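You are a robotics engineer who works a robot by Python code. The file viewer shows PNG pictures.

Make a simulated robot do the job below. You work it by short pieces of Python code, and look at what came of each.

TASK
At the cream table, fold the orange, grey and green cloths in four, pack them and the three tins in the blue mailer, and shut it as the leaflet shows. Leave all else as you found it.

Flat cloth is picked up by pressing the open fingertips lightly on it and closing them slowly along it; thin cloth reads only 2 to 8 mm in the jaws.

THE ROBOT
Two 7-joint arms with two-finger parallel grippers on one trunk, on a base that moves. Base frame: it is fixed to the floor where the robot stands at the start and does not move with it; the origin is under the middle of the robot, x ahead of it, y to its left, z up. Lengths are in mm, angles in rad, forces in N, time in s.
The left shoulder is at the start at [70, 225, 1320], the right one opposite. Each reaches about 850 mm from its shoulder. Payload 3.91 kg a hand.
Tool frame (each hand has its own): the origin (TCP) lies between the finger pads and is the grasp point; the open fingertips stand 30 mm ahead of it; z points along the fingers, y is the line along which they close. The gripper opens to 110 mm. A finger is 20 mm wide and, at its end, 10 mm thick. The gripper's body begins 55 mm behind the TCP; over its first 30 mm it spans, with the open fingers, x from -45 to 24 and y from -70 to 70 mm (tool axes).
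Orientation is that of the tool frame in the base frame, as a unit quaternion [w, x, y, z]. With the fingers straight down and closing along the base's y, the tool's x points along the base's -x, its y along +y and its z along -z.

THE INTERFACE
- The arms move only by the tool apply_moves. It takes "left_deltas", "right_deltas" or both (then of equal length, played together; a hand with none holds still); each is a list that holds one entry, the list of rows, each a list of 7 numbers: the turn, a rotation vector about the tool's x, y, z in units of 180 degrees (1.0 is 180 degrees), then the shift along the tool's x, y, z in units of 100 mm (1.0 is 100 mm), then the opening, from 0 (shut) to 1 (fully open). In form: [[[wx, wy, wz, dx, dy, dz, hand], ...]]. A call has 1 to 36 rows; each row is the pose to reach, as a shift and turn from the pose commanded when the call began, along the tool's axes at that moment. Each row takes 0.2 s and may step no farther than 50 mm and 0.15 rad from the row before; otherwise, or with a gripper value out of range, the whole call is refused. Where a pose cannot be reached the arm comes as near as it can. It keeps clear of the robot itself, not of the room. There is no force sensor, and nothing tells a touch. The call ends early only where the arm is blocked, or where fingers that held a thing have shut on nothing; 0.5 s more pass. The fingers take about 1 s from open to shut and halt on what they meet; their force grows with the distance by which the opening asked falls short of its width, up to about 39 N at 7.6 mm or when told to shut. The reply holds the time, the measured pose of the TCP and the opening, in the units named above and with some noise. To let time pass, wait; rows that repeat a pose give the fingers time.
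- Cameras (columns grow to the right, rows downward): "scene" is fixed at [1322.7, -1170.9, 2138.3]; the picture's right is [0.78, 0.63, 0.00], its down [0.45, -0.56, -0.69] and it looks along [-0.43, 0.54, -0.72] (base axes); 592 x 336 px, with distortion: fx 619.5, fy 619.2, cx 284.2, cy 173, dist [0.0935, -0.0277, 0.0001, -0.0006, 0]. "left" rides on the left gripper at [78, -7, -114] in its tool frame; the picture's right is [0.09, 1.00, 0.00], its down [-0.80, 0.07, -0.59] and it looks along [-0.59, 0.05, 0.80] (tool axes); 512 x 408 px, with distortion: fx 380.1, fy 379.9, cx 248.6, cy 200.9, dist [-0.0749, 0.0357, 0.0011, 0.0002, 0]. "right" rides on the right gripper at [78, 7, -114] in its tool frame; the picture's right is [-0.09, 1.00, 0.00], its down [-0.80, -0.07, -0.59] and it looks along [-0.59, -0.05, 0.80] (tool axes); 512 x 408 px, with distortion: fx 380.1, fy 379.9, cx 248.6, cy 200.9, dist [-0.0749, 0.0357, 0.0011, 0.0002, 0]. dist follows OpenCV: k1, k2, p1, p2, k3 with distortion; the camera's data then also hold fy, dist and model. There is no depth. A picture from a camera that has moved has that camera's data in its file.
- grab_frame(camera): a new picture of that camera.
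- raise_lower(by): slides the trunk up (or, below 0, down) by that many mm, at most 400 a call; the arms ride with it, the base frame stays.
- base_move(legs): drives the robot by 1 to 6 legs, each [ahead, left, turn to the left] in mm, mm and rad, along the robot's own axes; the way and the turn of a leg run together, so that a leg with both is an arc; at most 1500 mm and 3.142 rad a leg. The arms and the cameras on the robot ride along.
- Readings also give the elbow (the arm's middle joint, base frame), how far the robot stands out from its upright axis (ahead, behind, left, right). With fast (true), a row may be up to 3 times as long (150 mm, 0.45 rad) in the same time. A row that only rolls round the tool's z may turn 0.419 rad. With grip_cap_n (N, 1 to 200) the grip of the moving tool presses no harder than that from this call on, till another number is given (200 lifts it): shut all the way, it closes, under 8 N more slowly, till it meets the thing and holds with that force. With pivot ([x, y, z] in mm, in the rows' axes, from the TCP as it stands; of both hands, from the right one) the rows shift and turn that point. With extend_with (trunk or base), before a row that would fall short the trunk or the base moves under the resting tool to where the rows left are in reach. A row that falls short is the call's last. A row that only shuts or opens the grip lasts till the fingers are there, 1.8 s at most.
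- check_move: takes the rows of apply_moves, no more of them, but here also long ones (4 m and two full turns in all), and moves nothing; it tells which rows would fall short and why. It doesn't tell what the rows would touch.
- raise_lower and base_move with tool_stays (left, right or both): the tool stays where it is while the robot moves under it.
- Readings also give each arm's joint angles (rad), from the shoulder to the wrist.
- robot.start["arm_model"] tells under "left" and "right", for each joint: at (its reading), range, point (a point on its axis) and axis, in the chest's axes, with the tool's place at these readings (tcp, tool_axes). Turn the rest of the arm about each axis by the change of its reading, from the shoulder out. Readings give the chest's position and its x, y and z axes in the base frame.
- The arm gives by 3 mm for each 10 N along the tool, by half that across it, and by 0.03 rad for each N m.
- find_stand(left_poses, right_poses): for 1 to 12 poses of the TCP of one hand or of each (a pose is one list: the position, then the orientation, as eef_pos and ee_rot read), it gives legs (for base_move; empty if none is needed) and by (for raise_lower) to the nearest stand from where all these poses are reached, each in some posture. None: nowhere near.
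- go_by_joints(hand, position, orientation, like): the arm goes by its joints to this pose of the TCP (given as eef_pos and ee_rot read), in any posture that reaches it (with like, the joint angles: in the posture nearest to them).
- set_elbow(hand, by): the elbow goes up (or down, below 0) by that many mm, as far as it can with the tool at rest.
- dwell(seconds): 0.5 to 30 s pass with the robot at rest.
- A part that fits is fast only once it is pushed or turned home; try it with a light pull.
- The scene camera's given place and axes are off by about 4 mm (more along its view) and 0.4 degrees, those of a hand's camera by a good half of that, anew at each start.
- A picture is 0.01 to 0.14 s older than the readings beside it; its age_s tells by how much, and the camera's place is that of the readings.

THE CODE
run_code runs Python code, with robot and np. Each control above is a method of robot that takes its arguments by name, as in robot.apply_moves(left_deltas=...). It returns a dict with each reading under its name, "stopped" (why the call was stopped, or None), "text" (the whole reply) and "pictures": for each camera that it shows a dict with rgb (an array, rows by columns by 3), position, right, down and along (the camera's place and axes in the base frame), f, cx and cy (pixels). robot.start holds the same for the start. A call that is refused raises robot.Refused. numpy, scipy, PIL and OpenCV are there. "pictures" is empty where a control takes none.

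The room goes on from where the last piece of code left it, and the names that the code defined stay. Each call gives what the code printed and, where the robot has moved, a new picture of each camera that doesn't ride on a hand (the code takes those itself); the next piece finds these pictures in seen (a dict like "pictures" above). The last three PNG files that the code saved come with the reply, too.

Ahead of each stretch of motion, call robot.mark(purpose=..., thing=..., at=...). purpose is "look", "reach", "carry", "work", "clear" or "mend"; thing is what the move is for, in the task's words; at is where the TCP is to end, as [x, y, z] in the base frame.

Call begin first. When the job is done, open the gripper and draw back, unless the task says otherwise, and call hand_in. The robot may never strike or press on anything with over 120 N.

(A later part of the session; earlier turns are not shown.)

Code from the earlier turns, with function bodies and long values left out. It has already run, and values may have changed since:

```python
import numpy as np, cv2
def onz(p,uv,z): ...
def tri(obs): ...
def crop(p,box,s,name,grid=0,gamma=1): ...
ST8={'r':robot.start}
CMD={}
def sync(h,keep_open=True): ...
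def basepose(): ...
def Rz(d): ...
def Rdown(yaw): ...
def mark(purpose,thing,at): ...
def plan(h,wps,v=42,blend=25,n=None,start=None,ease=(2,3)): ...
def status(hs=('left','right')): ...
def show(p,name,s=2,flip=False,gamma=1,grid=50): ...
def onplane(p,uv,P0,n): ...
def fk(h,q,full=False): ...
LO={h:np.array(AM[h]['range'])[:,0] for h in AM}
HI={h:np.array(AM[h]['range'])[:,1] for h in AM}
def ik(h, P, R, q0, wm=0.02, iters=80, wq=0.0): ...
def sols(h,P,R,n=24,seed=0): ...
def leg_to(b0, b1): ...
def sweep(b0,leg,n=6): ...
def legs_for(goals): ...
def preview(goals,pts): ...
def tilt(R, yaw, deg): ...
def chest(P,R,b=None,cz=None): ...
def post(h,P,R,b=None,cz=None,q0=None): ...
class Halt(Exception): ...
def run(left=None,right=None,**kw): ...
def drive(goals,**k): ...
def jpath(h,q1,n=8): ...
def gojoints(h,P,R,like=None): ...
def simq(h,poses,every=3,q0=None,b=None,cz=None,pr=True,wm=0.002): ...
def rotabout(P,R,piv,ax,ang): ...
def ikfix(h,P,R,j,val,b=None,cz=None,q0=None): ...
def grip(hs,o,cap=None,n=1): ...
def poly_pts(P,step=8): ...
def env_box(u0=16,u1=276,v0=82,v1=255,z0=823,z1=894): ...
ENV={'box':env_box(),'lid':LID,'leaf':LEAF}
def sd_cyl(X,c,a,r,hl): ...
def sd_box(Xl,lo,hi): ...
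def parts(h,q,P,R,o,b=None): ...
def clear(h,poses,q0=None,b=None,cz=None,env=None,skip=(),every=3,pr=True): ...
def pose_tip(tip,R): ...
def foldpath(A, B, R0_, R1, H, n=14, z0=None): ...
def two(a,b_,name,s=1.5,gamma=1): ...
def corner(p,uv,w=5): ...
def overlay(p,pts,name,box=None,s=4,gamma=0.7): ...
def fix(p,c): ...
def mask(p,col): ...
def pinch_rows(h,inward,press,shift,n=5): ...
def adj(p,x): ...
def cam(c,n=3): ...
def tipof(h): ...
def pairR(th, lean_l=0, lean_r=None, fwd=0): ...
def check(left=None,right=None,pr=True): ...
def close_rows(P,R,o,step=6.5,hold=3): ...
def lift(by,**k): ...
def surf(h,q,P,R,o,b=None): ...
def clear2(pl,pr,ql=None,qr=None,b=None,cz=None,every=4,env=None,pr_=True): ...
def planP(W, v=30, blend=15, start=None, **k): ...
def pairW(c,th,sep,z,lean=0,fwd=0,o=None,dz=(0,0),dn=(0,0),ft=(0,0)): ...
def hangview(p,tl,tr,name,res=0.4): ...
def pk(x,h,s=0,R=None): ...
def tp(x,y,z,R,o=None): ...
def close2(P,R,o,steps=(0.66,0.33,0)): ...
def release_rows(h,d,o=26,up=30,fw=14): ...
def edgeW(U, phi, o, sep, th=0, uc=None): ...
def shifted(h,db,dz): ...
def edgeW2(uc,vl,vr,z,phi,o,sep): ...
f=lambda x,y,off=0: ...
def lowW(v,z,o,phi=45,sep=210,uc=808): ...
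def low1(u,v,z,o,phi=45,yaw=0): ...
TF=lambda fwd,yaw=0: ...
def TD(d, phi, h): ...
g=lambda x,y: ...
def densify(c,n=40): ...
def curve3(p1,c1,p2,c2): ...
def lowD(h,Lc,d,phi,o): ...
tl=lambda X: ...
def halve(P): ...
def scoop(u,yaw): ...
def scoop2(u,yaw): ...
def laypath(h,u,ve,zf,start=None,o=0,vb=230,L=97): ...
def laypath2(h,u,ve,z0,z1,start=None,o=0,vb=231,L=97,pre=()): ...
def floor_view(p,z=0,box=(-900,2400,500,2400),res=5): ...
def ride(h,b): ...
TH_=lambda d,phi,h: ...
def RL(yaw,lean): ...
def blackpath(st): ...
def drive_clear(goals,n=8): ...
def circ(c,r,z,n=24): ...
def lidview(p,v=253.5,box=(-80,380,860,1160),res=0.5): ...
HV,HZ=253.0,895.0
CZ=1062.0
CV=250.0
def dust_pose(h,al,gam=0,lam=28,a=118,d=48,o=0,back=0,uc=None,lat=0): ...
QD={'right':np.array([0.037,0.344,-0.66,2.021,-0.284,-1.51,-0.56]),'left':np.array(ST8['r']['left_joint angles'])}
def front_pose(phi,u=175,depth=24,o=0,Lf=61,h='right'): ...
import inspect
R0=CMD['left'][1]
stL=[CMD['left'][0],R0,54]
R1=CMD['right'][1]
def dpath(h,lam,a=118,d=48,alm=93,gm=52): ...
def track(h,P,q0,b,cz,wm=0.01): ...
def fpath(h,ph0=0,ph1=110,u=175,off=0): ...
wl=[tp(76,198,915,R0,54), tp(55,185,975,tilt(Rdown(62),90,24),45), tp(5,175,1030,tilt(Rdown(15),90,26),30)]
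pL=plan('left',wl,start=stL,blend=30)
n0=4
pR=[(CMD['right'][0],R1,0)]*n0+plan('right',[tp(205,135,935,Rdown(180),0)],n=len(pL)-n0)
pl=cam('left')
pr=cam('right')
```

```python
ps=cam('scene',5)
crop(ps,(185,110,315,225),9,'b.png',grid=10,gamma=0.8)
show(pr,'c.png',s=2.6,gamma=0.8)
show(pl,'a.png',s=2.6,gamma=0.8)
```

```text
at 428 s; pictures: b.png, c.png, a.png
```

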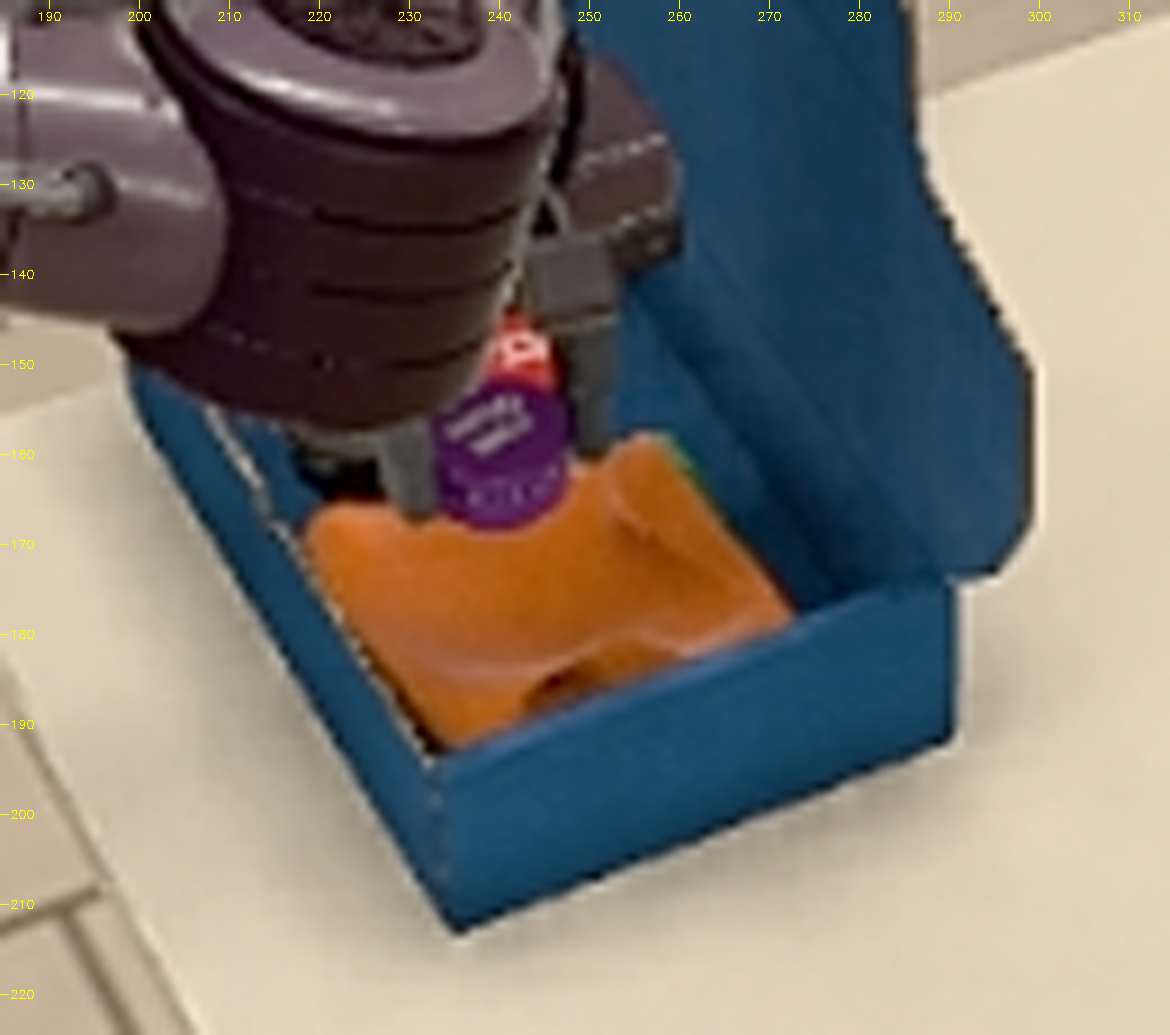

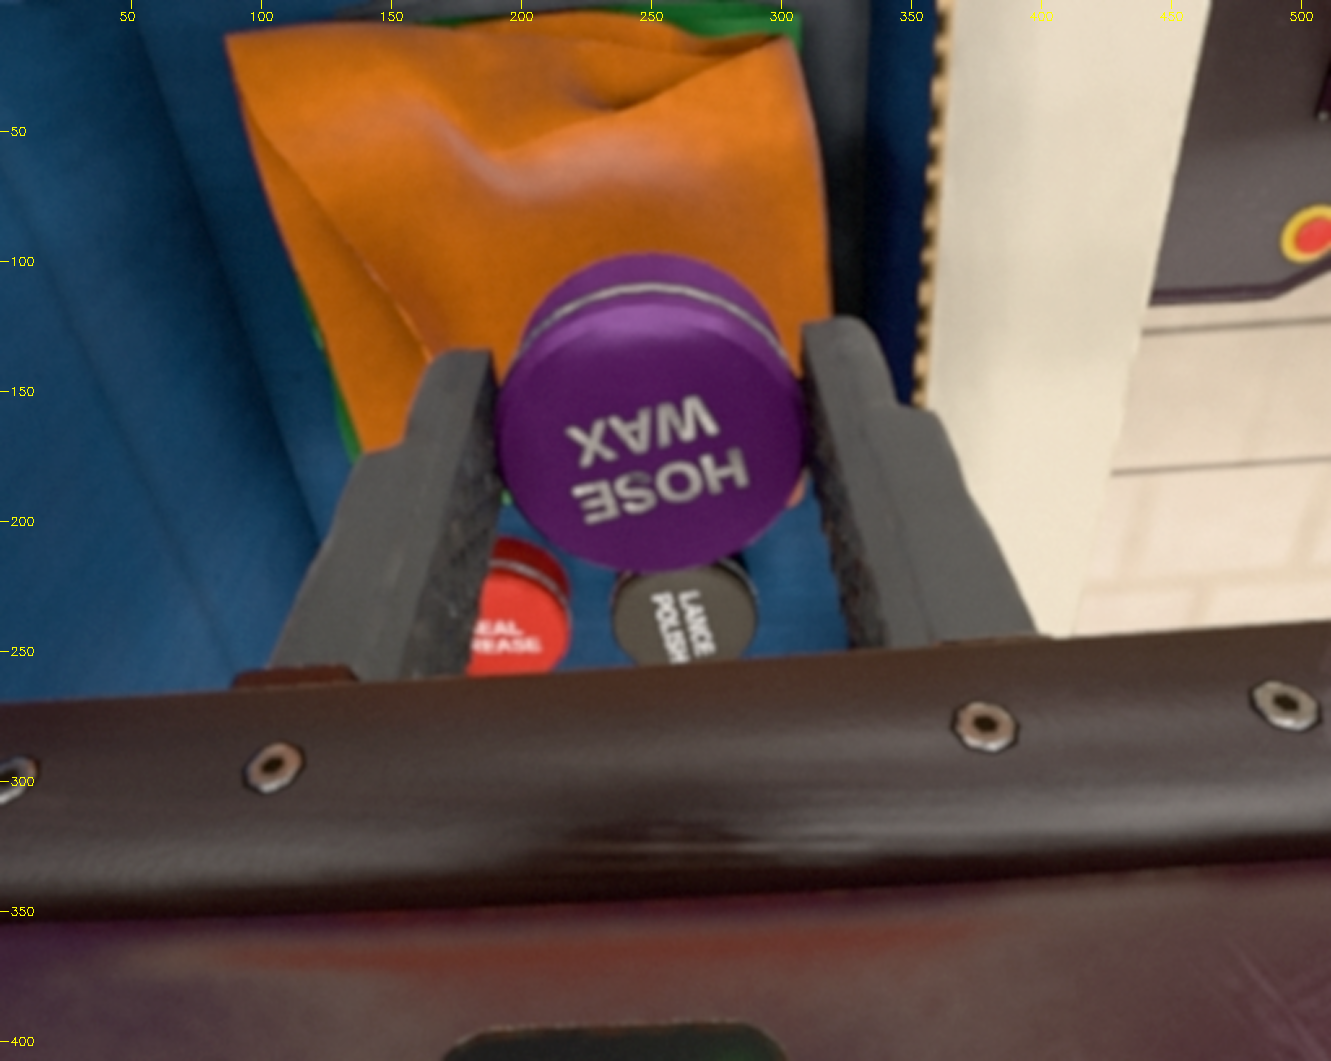

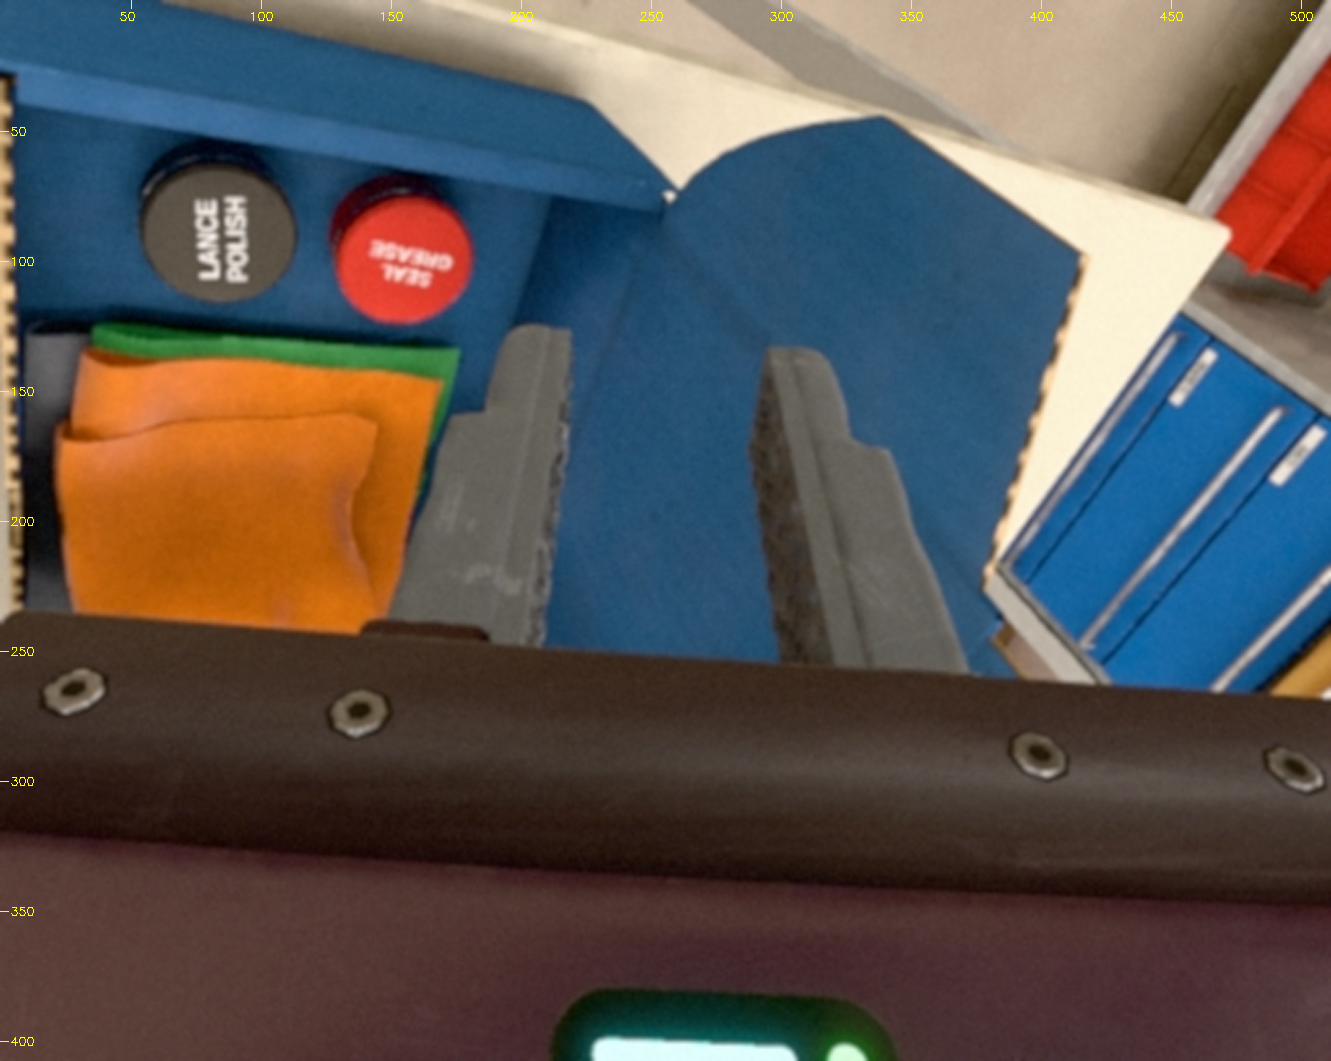

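```python
for vv in (160,168):
    pR=plan('right',[tp(176,vv,895,Rdown(180),0),tp(176,vv,849,Rdown(180),0)],v=26,blend=20)
    clear('right',pR,every=2)
    check(right=pR)
# puff height by triangulation
print(tri([pr,ps],[(190,62),(243.5,181)]) if 0 else '')
```

```text
0 [200. 140. 958.] [ 1.23  0.3  -1.7   1.3  -1.26 -0.25  0.96] e 0.0 m 0.21
   2 [178. 158. 922.] [ 1.19  0.16 -1.75  1.07 -1.18 -0.2   0.88] e 0.0 m 0.29
   4 [176. 160. 886.] [ 1.14  0.1  -1.8   0.93 -1.1  -0.18  0.81] e 0.0 m 0.37
   5 [176. 160. 879.] [ 1.13  0.09 -1.81  0.9  -1.09 -0.17  0.8 ] e 0.0 m 0.38
right rows 6 clear {'box': (47.7, 'body', 5), 'lid': (19.2, 'j5', 5), 'leaf': (197.7, 'body', 5)} min margin 0.21 max err 0.0 j6min -0.25
every row is in reach
   0 [201. 140. 959.] [ 1.23  0.31 -1.69  1.3  -1.26 -0.25  0.96] e 0.0 m 0.2
   2 [183. 160. 934.] [ 1.21  0.19 -1.74  1.1  -1.2  -0.2   0.89] e 0.0 m 0.27
   4 [176. 168. 897.] [ 1.16  0.09 -1.79  0.92 -1.12 -0.16  0.81] e 0.0 m 0.35
   6 [176. 168. 879.] [ 1.13  0.06 -1.82  0.85 -1.08 -0.15  0.78] e 0.0 m 0.38
right rows 7 clear {'box': (52.5, 'body', 6), 'lid': (13.5, 'j5', 6), 'leaf': (192.1, 'body', 6)} min margin 0.2 max err 0.0 j6min -0.25
every row is in reach

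at 428 s; pictures: scene
```

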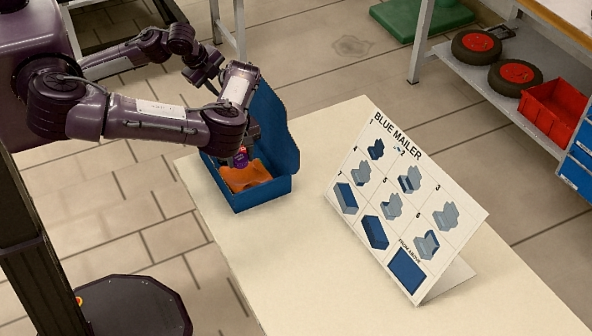

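```python
pR=plan('right',[tp(176,160,895,Rdown(180),0),tp(176,160,850,Rdown(180),0)],v=24,blend=20,ease=(1,3))
mark('carry','purple tin',pR[-1][0])
run(right=pR)
pl=cam('left'); pr=cam('right')
two(pl,pr,'a.png',gamma=0.8)
```

```text
right pos [175.22 160.31 880.5 ] err [-0.78  0.31  0.5 ] rot err [ 0.3 -0.3  0.1] open 46.3 elbow [ 377.22   -3.27 1272.  ] q [1.11, 0.106, -1.747, 0.935, -1.114, -0.246, 0.796]
t 429.4 base [ 134.43 -339.11] 88.99 chest z 1408.2 stopped None
at 429 s; pictures: scene, a.png
```

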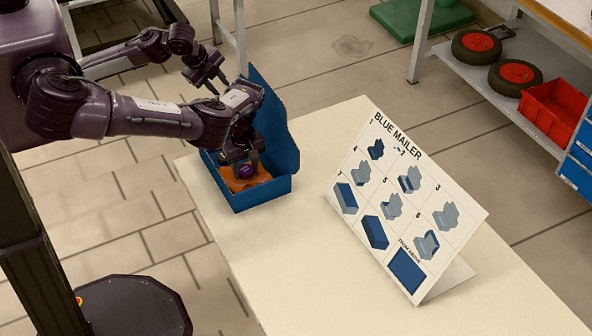

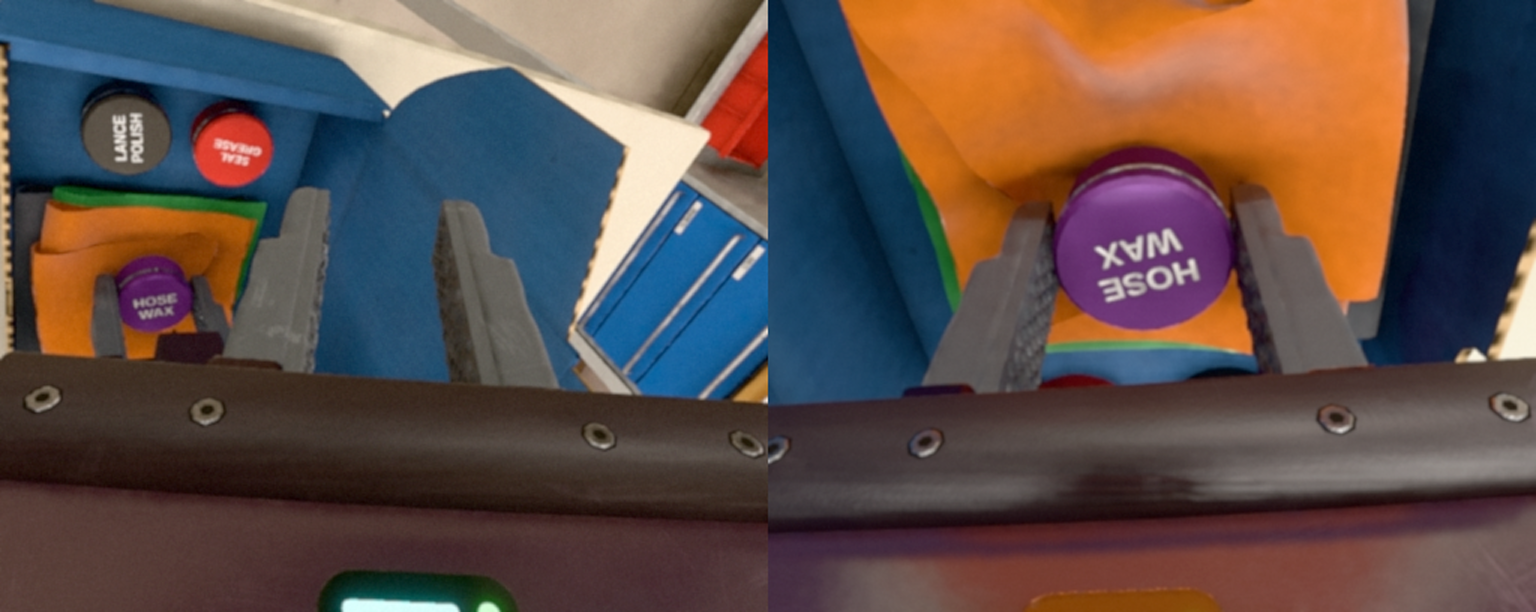

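```python
stR=[CMD['right'][0],CMD['right'][1],60]
wr=[tp(178,156,925,Rdown(180),60),tp(310,165,1020,tilt(Rdown(172),90,18),30)]
pR=plan('right',wr,start=stR,blend=30)
clear('right',pR,every=2); ok=check(right=pR)
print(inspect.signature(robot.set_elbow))
```

```text
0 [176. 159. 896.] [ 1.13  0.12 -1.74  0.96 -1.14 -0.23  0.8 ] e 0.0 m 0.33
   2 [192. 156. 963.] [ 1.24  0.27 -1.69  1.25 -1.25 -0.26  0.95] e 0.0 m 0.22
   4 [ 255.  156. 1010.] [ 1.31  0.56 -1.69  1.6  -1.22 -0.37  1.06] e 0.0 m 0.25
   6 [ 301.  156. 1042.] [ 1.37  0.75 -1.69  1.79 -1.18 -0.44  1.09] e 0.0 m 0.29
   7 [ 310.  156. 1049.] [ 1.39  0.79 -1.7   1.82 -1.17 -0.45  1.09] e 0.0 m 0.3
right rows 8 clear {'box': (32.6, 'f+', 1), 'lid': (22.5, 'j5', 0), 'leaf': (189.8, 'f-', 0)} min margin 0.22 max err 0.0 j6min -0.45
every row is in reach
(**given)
at 429 s; pictures: scene
```

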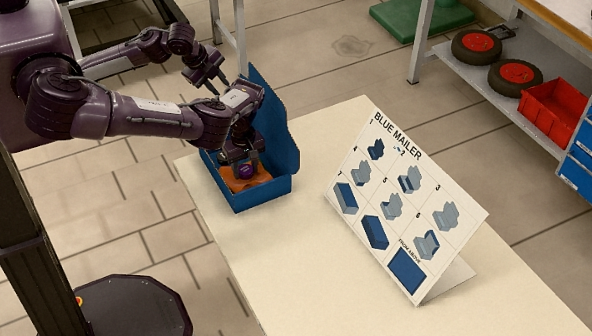

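```python
mark('clear','purple tin',pR[-1][0])
grip(['right'],60)
run(right=pR)
pl=cam('left'); pr=cam('right')
two(pl,pr,'a.png',gamma=0.8)
```

```text
right pos [175.08 160.13 880.5 ] err [-0.92  0.13  0.5 ] rot err [ 0.2 -0.3  0.1] open 60.3 elbow [ 377.22   -3.27 1272.  ] q [1.11, 0.105, -1.747, 0.934, -1.115, -0.244, 0.796]
t 429.9 base [ 134.43 -339.11] 88.99 chest z 1408.2 stopped None
right pos [ 310.79  155.67 1049.8 ] err [ 0.79 -0.06  1.27] rot err [-0.1 -0.2  0.3] open 33.3 elbow [ 564.41  -56.05 1352.  ] q [1.318, 0.792, -1.6, 1.84, -1.23, -0.49, 1.087]
t 432.2 base [ 134.34 -339.15] 88.99 chest z 1408.6 stopped None
at 432 s; pictures: scene, a.png
```

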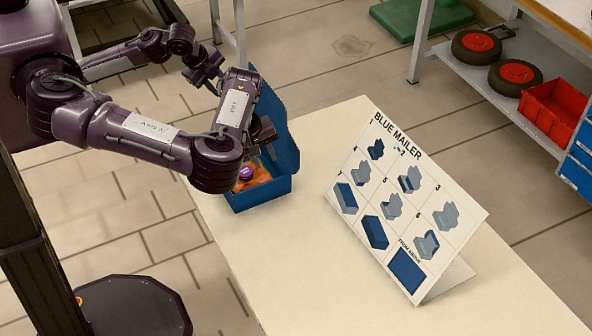

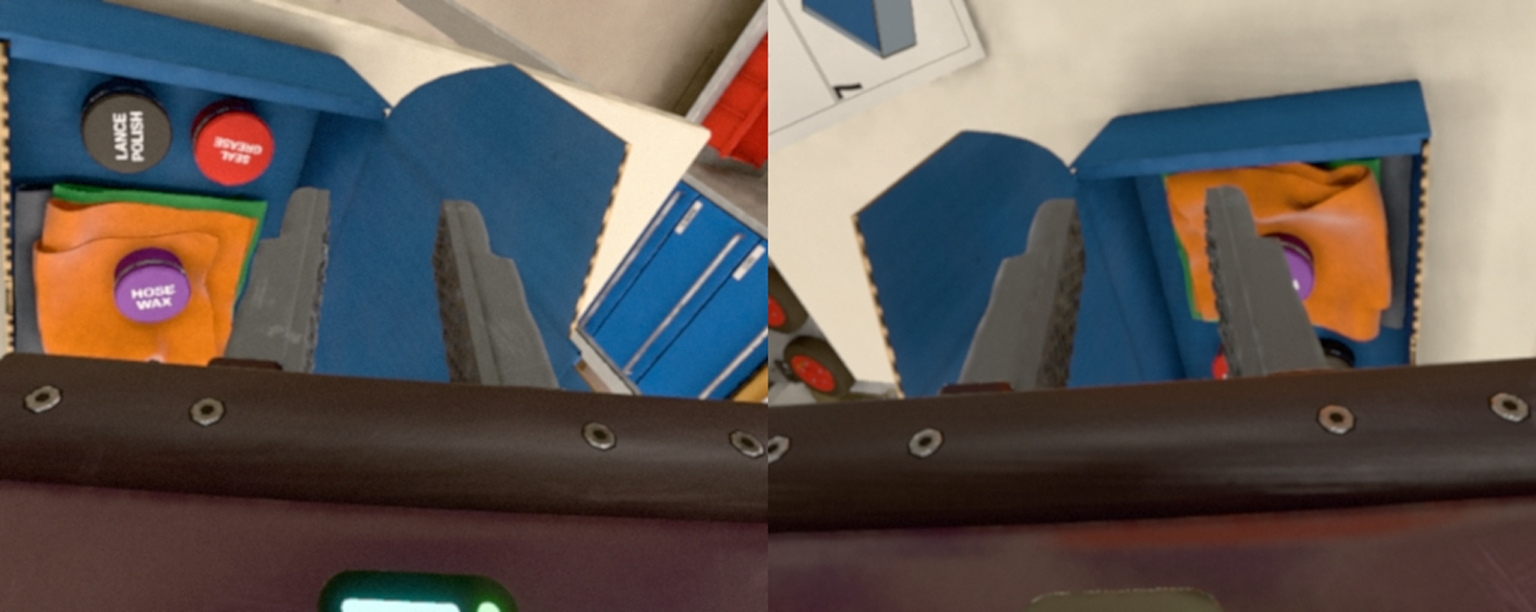

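```python
pl=cam('left',5); pr=cam('right',5); PL0,PR0=pl,pr
show(pl,'a.png',s=2.8,gamma=0.7,grid=20); show(pr,'c.png',s=2.8,gamma=0.7,grid=20)
print(HV,HZ,CV,CZ)
```

```text
253.0 895.0 250.0 1062.0
at 432 s; pictures: a.png, c.png
```

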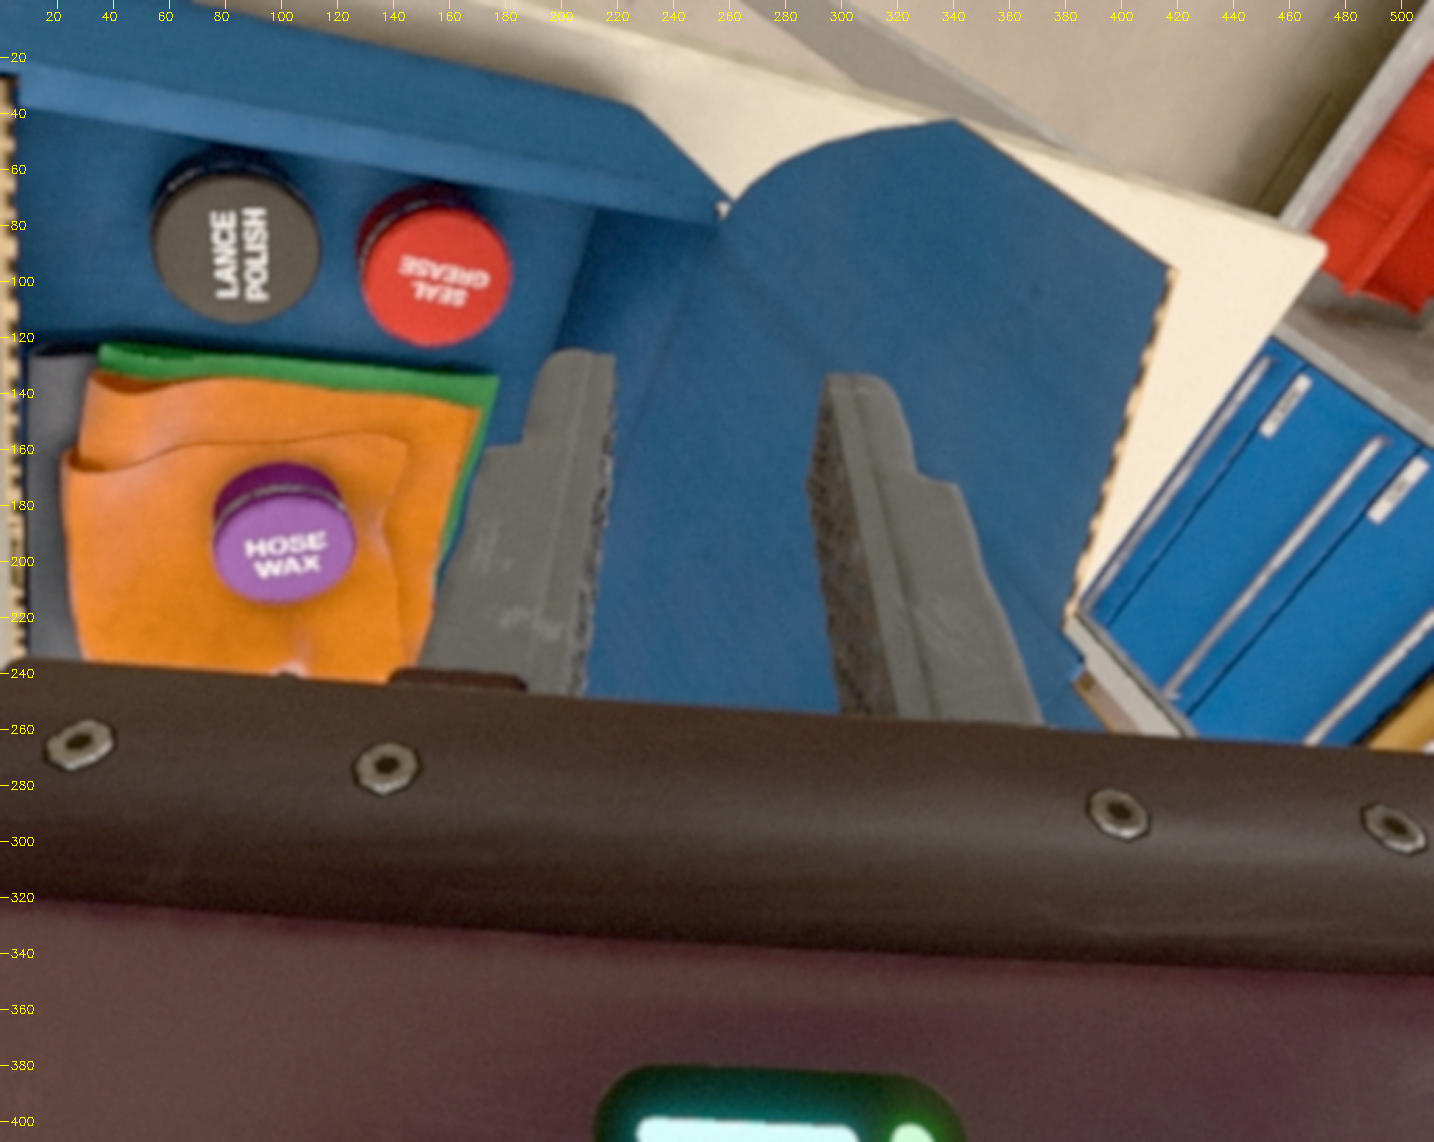

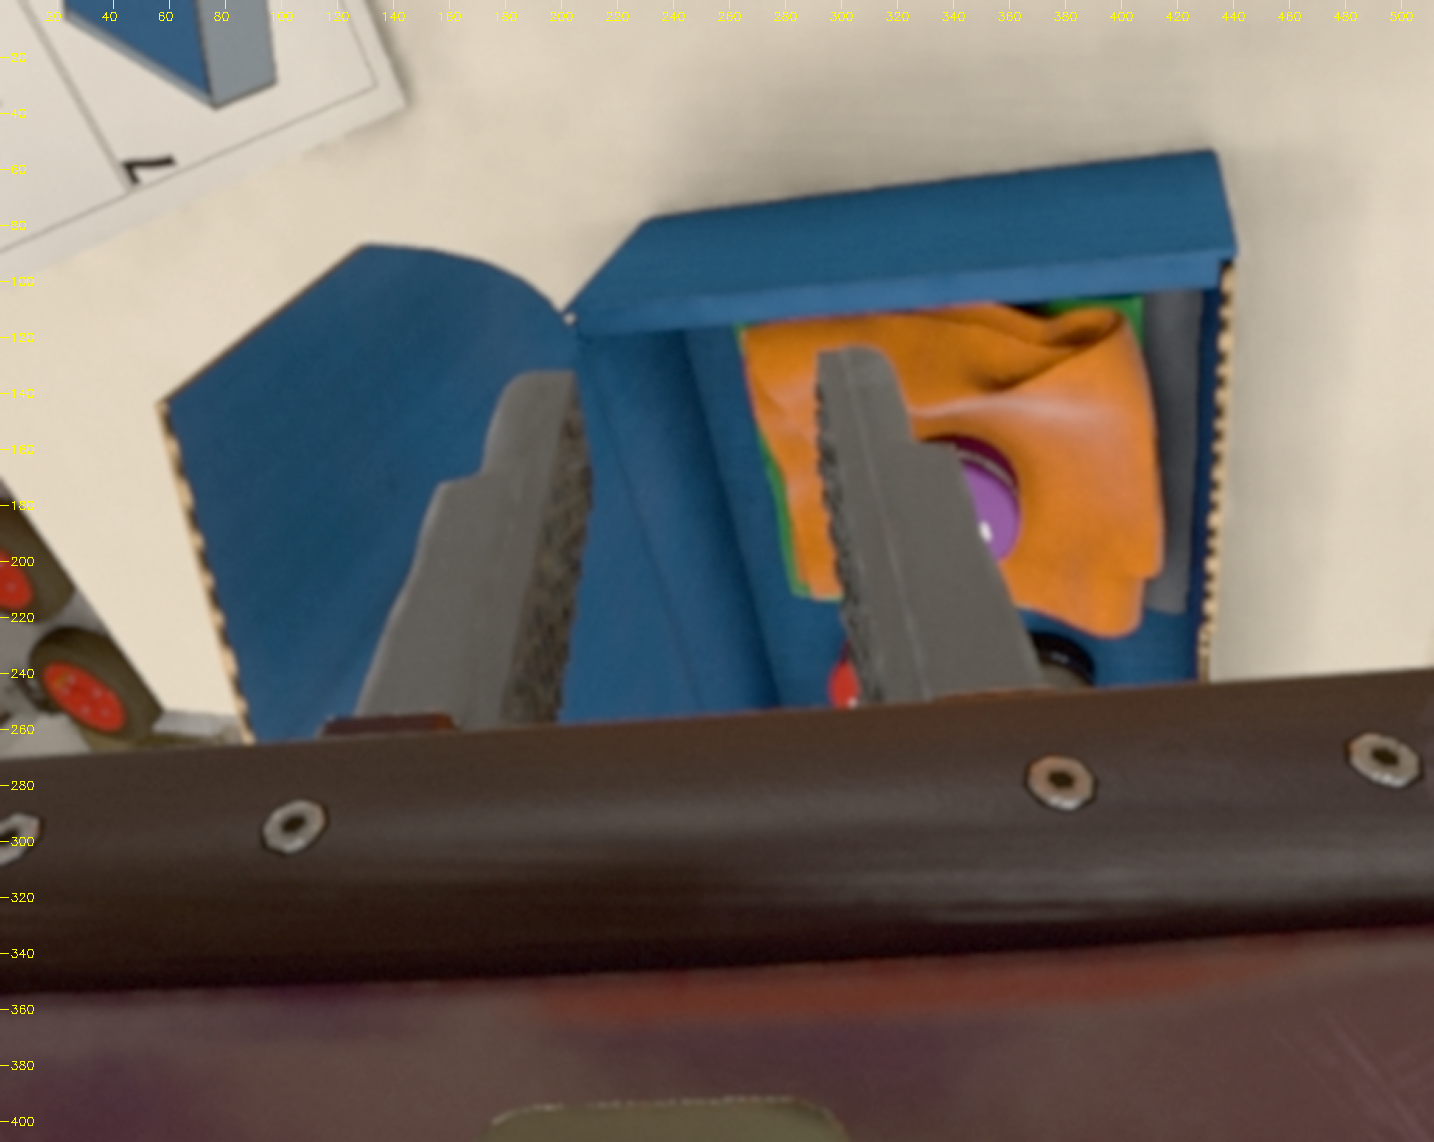

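```python
s=lambda x,y:(x/2.8-0.5,y/2.8-0.5)
print('R rim', [np.round(onz(pr,s(*p_),896),1) for p_ in [(1238,255),(1220,290),(578,335),(565,312),(1211,680),(1198,680)]])
print('L rim', [np.round(onz(pl,s(*p_),896),1) for p_ in [(716,224),(735,203),(18,108),(0,62),(22,655)]])
print('R foot',[np.round(onz(pr,s(*p_),820.5),1) for p_ in [(1213,150),(650,218)]],'L foot',np.round(onz(pl,s(640,107),820.5),1))
for vv in (249,251,253):
    print(vv,'L',[np.round(onplane(pl,s(*p_),[0,vv,0],np.array([0,1,0])),1) for p_ in [(955,120),(1172,270),(1062,622),(1082,660),(718,230),(825,370)]])
    print(vv,'R',[np.round(onplane(pr,s(*p_),[0,vv,0],np.array([0,1,0])),1) for p_ in [(365,245),(165,402),(255,742),(575,335)]])
ps=cam('scene',7)
crop(ps,(225,55,310,185),9,'b.png',grid=10,gamma=0.8)
```

```text
R rim [array([276.7,  78.4, 896. ]), array([268.3,  81.8, 896. ]), array([268.1, 253.1, 896. ]), array([275.6, 255. , 896. ]), array([140.6,  76.9, 896. ]), array([140.4,  80.6, 896. ])]
L rim [array([ 25.3, 251.3, 896. ]), array([ 18.2, 254.7, 896. ]), array([ 27.5,  81.9, 896. ]), array([ 19. ,  78.9, 896. ]), array([185.1,  81.7, 896. ])]
R foot [array([276.7,  79.1, 820.5]), array([274.6, 255.7, 820.5])] L foot [ 18.9 257.  820.5]
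249 L [array([-33.8, 249. , 968.6]), array([ -33.8,  249. , 1033.9]), array([  28. ,  249. , 1056.1]), array([  30.2,  249. , 1063.9]), array([ 24.8, 249. , 901.5]), array([ 29.7, 249. , 966.2])]
249 R [array([328.9, 249. , 975.7]), array([ 328.4,  249. , 1038.5]), array([ 269.3,  249. , 1058.6]), array([272.2, 249. , 904.7])]
251 L [array([-33.4, 251. , 966.5]), array([ -33.4,  251. , 1032.5]), array([  29.1,  251. , 1055. ]), array([  31.3,  251. , 1062.9]), array([ 26. , 251. , 898.5]), array([ 30.9, 251. , 964. ])]
251 R [array([328.1, 251. , 973.3]), array([ 327.5,  251. , 1036.9]), array([ 267.7,  251. , 1057.3]), array([270.6, 251. , 901.3])]
253 L [array([-33. , 253. , 964.3]), array([ -33. ,  253. , 1031.2]), array([  30.3,  253. , 1053.9]), array([  32.5,  253. , 1061.9]), array([ 27.1, 253. , 895.5]), array([ 32. , 253. , 961.9])]
253 R [array([327.3, 253. , 970.8]), array([ 326.7,  253. , 1035.3]), array([ 266.1,  253. , 1056. ]), array([269. , 253. , 897.8])]
at 432 s; pictures: b.png
```

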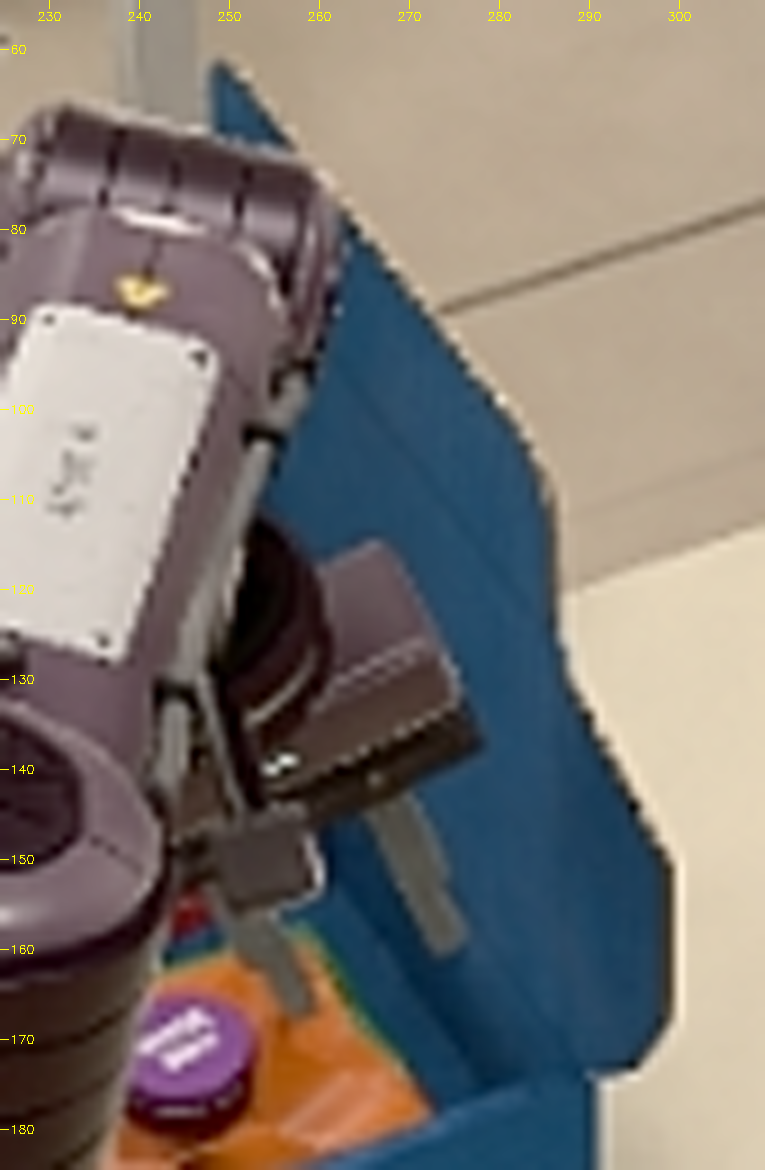

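```python
G=[(147,-425,90)]
print(legs_for(G)); _=drive_clear(G)
```

```text
[[-85.73600039971743, -13.41700379734714, 0.017585853762621673]]
closest ([136.0, -350.0, 89.0], (64, 'left', 'f+', 'lid'))
at 432 s; pictures: none, as the robot has not moved
```

```python
mark('reach','blue mailer lid',ride('left',G[0])[0])
drive(G)
q=track('right',[tuple(CMD['right'])],QD['right'],None,None)[0]
print('elbow-down solution',q)
F,pts=parts('right',q[0],*CMD['right']); print('elbow there',pts[3])
```

```text
left pos [   9.89   70.81 1058.  ] err [0. 0. 0.] rot err [0. 0. 0.] open 29.6 elbow [-118.88 -328.73 1112.  ] q [0.019, 0.159, -0.288, 1.997, -0.223, -1.531, -0.74]
right pos [ 315.     70.59 1050.2 ] err [0. 0. 0.] rot err [0. 0. 0.] open 30.4 elbow [ 572.42 -134.7  1352.  ] q [1.318, 0.791, -1.6, 1.836, -1.227, -0.492, 1.084]
t 433.9 base [ 149.22 -422.6 ] 89.97 chest z 1408.7 stopped None
elbow-down solution (array([ 0.03,  0.  , -0.1 ,  1.93, -0.25, -1.66, -1.1 ]), np.float64(8.442625676341972e-07), np.float64(0.34819430255525163))
elbow there [ 369.7  -321.77 1110.6 ]
at 434 s; pictures: scene
```

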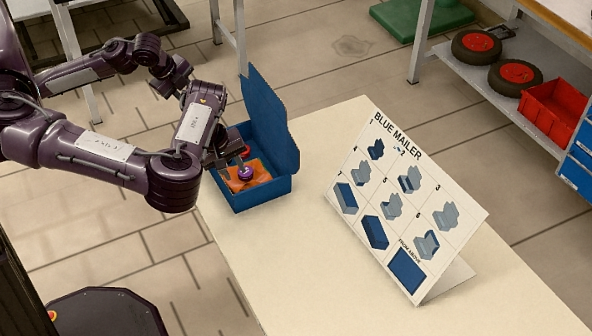

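```python
mark('reach','blue mailer dust flap',CMD['right'][0])
r=robot.set_elbow(hand='right',by=-232); ST8['r']=r
print(r['text'][:400]); status()
```

```text
time_s: 435.1
left_eef_pos: [289.0, -304.8, 1057.2]
left_ee_rot: [0.075, 0.068, 0.971, 0.215]
left_opening: 29.6
left_joint angles: [0.016, 0.161, -0.288, 1.998, -0.223, -1.527, -0.738]
left_elbow: [6.0, -619.0, 1113.0]
right_eef_pos: [567.2, -430.1, 1049.2]
right_ee_rot: [-0.154, 0.952, -0.264, 0.021]
right_opening: 30.4
right_joint angles: [0.913, 0.737, -1.079, 1.794, -1.457, -0.702, 0.953]
rig
left pos [   9.61   72.66 1057.2 ] err [-0.28  1.85 -0.8 ] rot err [-0.1 -0.1 -0. ] open 29.6 elbow [-119.39 -330.05 1113.  ] q [0.016, 0.161, -0.288, 1.998, -0.223, -1.527, -0.738]
right pos [ 314.72   72.66 1049.2 ] err [-0.27  2.07 -1.  ] rot err [-0.1  0.1  0. ] open 30.4 elbow [ 561.49 -161.56 1274.  ] q [0.913, 0.737, -1.079, 1.794, -1.457, -0.702, 0.953]
t 435.1 base [ 149.33 -422.11] 89.97 chest z 1409.7 stopped None
at 435 s; pictures: scene
```

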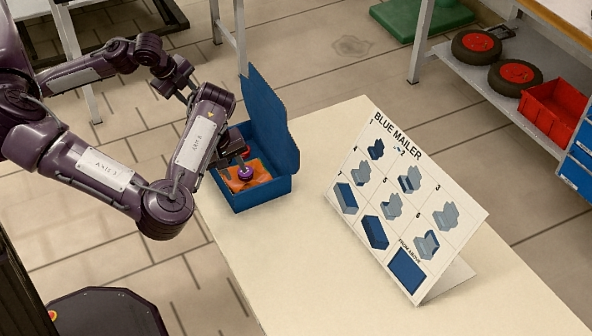

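```python
for h in CMD: 
    o=CMD[h][2]; sync(h); CMD[h][2]=o
def fkT(h,q,b=None,cz=None):
    b=basepose() if b is None else np.array([b[0],b[1],np.radians(b[2])]); cz=cz or ST8['r']['chest position'][2]
    Rb=Rz(np.degrees(b[2])); p,R=fk(h,q); return Rb@(p+[5,0,0])+[b[0],b[1],cz],Rb@R
qa=np.array(ST8['r']['right_joint angles'])
print(fkT('right',qa)[0],CMD['right'][0])
Pt,Rt,_=tp(330,150,1050,tilt(RL(180,12),90,14),30)
qb,e,m=track('right',[(Pt,Rt,30)],QD['right'],None,None)[0]; print(qb,e,m)
for s_ in np.linspace(0,1,9):
    q=qa+(qb-qa)*s_; P,R=fkT('right',q); F,pts=parts('right',q,P,R,30)
    print(np.round(P),np.round(R[:,2],2),np.round(q,2),{en:round(min(f_(X).min() for f_ in F.values())) for en,X in ENV.items()})
```

```text
[ 313.72   71.19 1053.54] [ 314.72   72.66 1049.2 ]
[ 0.34 -0.23  0.23  1.66 -0.21 -1.76 -1.57] 3.51715855750935e-06 0.17126996755565385
[ 314.   71. 1054.] [-0.    0.32 -0.95] [ 0.91  0.74 -1.08  1.79 -1.46 -0.7   0.95] {'box': 128, 'lid': 146, 'leaf': 297}
[ 250.  121. 1098.] [-0.13  0.5  -0.86] [ 0.84  0.62 -0.92  1.78 -1.3  -0.83  0.64] {'box': 164, 'lid': 94, 'leaf': 284}
[ 212.  161. 1148.] [-0.2   0.63 -0.75] [ 0.77  0.5  -0.75  1.76 -1.15 -0.97  0.32] {'box': 220, 'lid': 56, 'leaf': 288}
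[ 204.  193. 1192.] [-0.19  0.72 -0.66] [ 0.7   0.37 -0.59  1.74 -0.99 -1.1   0.01] {'box': 263, 'lid': 63, 'leaf': 288}
[ 222.  216. 1218.] [-0.14  0.76 -0.64] [ 0.63  0.25 -0.42  1.73 -0.83 -1.23 -0.31] {'box': 285, 'lid': 65, 'leaf': 276}
[ 256.  225. 1217.] [-0.07  0.73 -0.68] [ 0.56  0.13 -0.26  1.71 -0.68 -1.36 -0.62] {'box': 282, 'lid': 62, 'leaf': 257}
[ 294.  218. 1189.] [-0.04  0.62 -0.78] [ 0.48  0.01 -0.1   1.7  -0.52 -1.5  -0.94] {'box': 254, 'lid': 54, 'leaf': 242}
[ 324.  191. 1139.] [-0.08  0.45 -0.89] [ 0.41 -0.11  0.07  1.68 -0.37 -1.63 -1.26] {'box': 209, 'lid': 61, 'leaf': 238}
[ 336.  143. 1078.] [-0.21  0.24 -0.95] [ 0.34 -0.23  0.23  1.66 -0.21 -1.76 -1.57] {'box': 158, 'lid': 81, 'leaf': 248}
at 435 s; pictures: none, as the robot has not moved
```

```python
Pt,Rt,_=tp(335,95,1040,tilt(RL(180,10),90,18),30)
qb,e,m=track('right',[(Pt,Rt,30)],QD['right'],None,None,wm=0.004)[0]; print(qb,e,m)
cl=[]
for s_ in np.linspace(0,1,9):
    q=qa+(qb-qa)*s_; P,R=fkT('right',q); F,pts=parts('right',q,P,R,30)
    c={en:round(min(f_(X).min() for f_ in F.values())) for en,X in ENV.items()}; cl.append(min(c.values()))
    print(np.round(P),np.round(q,2),c)
if min(cl)>80:
    mark('reach','blue mailer dust flap',Pt)
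    gojoints('right',Pt,Rt,like=qb)
```

```text
[ 0.12 -0.28  0.24  1.91 -0.37 -1.71 -1.49] 1.5424825030452553e-06 0.12073609978932193
[ 314.   71. 1054.] [ 0.91  0.74 -1.08  1.79 -1.46 -0.7   0.95] {'box': 128, 'lid': 146, 'leaf': 297}
[ 240.  103. 1090.] [ 0.81  0.61 -0.91  1.81 -1.32 -0.83  0.65] {'box': 156, 'lid': 112, 'leaf': 297}
[ 192.  129. 1135.] [ 0.71  0.48 -0.75  1.82 -1.19 -0.95  0.34] {'box': 204, 'lid': 84, 'leaf': 316}
[ 175.  151. 1176.] [ 0.62  0.36 -0.58  1.84 -1.05 -1.08  0.04] {'box': 251, 'lid': 81, 'leaf': 326}
[ 187.  169. 1202.] [ 0.52  0.23 -0.42  1.85 -0.92 -1.21 -0.27] {'box': 278, 'lid': 87, 'leaf': 319}
[ 221.  177. 1203.] [ 0.42  0.1  -0.25  1.87 -0.78 -1.33 -0.57] {'box': 272, 'lid': 82, 'leaf': 300}
[ 266.  169. 1177.] [ 0.32 -0.03 -0.09  1.88 -0.64 -1.46 -0.88] {'box': 241, 'lid': 69, 'leaf': 281}
[ 309.  140. 1129.] [ 0.22 -0.15  0.08  1.89 -0.51 -1.58 -1.18] {'box': 197, 'lid': 85, 'leaf': 276}
[ 340.   86. 1068.] [ 0.12 -0.28  0.24  1.91 -0.37 -1.71 -1.49] {'box': 148, 'lid': 134, 'leaf': 292}
at 435 s; pictures: none, as the robot has not moved
```

```python
Pt,Rt,_=tp(330,92,1030,tilt(Rdown(172),90,20),30)
qb,e,m=track('right',[(Pt,Rt,30)],[0.05,0.1,-0.25,1.93,-0.35,-1.6,-0.95],None,None,wm=0.001)[0]; print(qb,e,m)
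cl=[]
for s_ in np.linspace(0,1,9):
    q=qa+(qb-qa)*s_; P,R=fkT('right',q); F,pts=parts('right',q,P,R,30)
    c={en:round(min(f_(X).min() for f_ in F.values())) for en,X in ENV.items()}; cl.append(min(c.values()))
print(cl)
if min(cl)>80:
    mark('reach','blue mailer dust flap',Pt)
    gojoints('right',Pt,Rt,like=qb)
```

```text
[ 0.05 -0.01 -0.04  1.93 -0.33 -1.64 -1.06] 8.326478065695106e-09 0.36932499758932336
[128, 122, 101, 84, 72, 67, 71, 96, 134]
at 435 s; pictures: none, as the robot has not moved
```

```python
def swivel(h,P,R,q0,n=60,step=0.05):
    q=track(h,[(P,R,0)],q0,None,None,wm=0.0)[0][0]; Pc,Rc_=chest(P,R); out=[]
    lo,hi=LO[h].copy(),HI[h].copy(); LO[h]=lo-1; HI[h]=hi+1
    try:
        q,e,m=ik(h,Pc,Rc_,q,wm=0,iters=30); prev=None
        for i in range(n):
            p,Rt,pts,axs=fk(h,q,True); J=np.vstack([np.cross(axs,p-pts).T/300,axs.T]); nv=np.linalg.svd(J)[2][-1]
            if prev is None:
                if fk(h,q+0.01*nv,True)[2][3][2]>pts[3][2]: nv=-nv
            elif nv@prev<0: nv=-nv
            prev=nv; out.append((q.copy(),pts[3][2]+ST8['r']['chest position'][2])); q,e,m=ik(h,Pc,Rc_,q+step*nv,wm=0,iters=12)
    finally: LO[h],HI[h]=lo,hi
    return out
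for tipp,ln in (((320,90,1020),18),((320,100,1020),28),((325,120,1030),30),((325,120,1030),36),((330,140,1040),30)):
    P,R,_=tp(*tipp,tilt(Rdown(172),90,ln))
    o=swivel('right',P,R,qa,n=45,step=0.08)
    k=int(np.argmin([z for q,z in o])); print(tipp,ln,'j5 peak',round(min(q[4] for q,z in o[:k+1]),2),'start z',round(o[0][1]),'bottom',round(o[k][1]),o[k][0])
```

```text
(320, 90, 1020) 18 j5 peak -2.22 start z 1276 bottom 1157 [ 0.48  0.14 -0.16  1.55 -2.22 -1.36  0.93]
(320, 100, 1020) 28 j5 peak -1.37 start z 1272 bottom 1112 [-0.03  0.11 -0.21  1.96  0.03 -1.44 -1.23]
(325, 120, 1030) 30 j5 peak -1.29 start z 1276 bottom 1112 [ 0.02  0.09 -0.2   1.93  0.13 -1.42 -1.34]
(325, 120, 1030) 36 j5 peak -0.94 start z 1276 bottom 1110 [-0.05  0.02 -0.23  1.96  0.42 -1.27 -1.64]
(330, 140, 1040) 30 j5 peak -1.32 start z 1279 bottom 1114 [ 0.09  0.06 -0.17  1.88  0.09 -1.44 -1.34]
at 435 s; pictures: none, as the robot has not moved
```

```python
pR=plan('right',[tp(328,135,1040,tilt(Rdown(172),90,31),30)])
clear('right',pR,pr=False)
if check(right=pR):
    mark('reach','blue mailer dust flap',pR[-1][0])
    run(right=pR)
    z=ST8['r']['right_elbow'][2]
    r=robot.set_elbow(hand='right',by=float(1120-z)); ST8['r']=r; print(r['stopped']); status()
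```

```text
right rows 4 clear {'box': (125.1, 'f+', 0), 'lid': (96.5, 'f-', 3), 'leaf': (262.4, 'f-', 3)} min margin 0.08 max err 0.0 j6min -0.8
every row is in reach
right pos [ 327.72  119.54 1066.  ] err [-0.28 -0.01  0.28] rot err [-0.2 -0.1  0.1] open 30.4 elbow [ 581.64 -172.22 1287.9 ] q [0.939, 0.827, -1.14, 1.827, -1.154, -0.805, 0.78]
t 436.3 base [ 149.24 -422.15] 89.97 chest z 1408.5 stopped None
None
left pos [   9.18   73.12 1056.9 ] err [-0.43  0.46 -0.3 ] rot err [-0.1 -0.  -0. ] open 29.6 elbow [-118.88 -328.73 1112.  ] q [0.019, 0.159, -0.286, 1.997, -0.223, -1.529, -0.74]
right pos [ 328.27  119.78 1065.5 ] err [ 0.27  0.24 -0.22] rot err [-0.1  0.   0.2] open 30.4 elbow [ 433.72 -277.23 1124.  ] q [0.19, 0.209, -0.093, 1.845, -1.019, -1.379, -0.262]
t 438.4 base [ 149.24 -422.15] 89.97 chest z 1409.0 stopped None
at 438 s; pictures: scene
```

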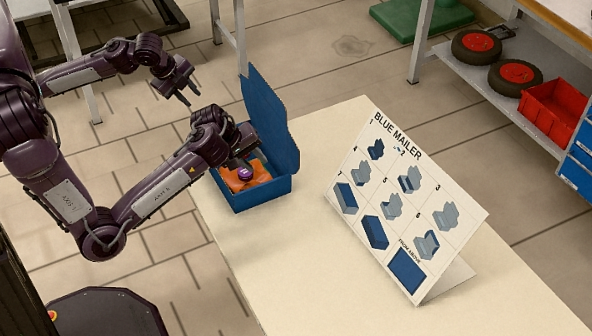

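```python
for h in CMD: sync(h)
pl=cam('left',5); pr=cam('right',5); PL1,PR1=pl,pr
show(pl,'a.png',s=2.8,gamma=0.7,grid=20); show(pr,'c.png',s=2.8,gamma=0.7,grid=20)
```

```text
at 438 s; pictures: a.png, c.png
```

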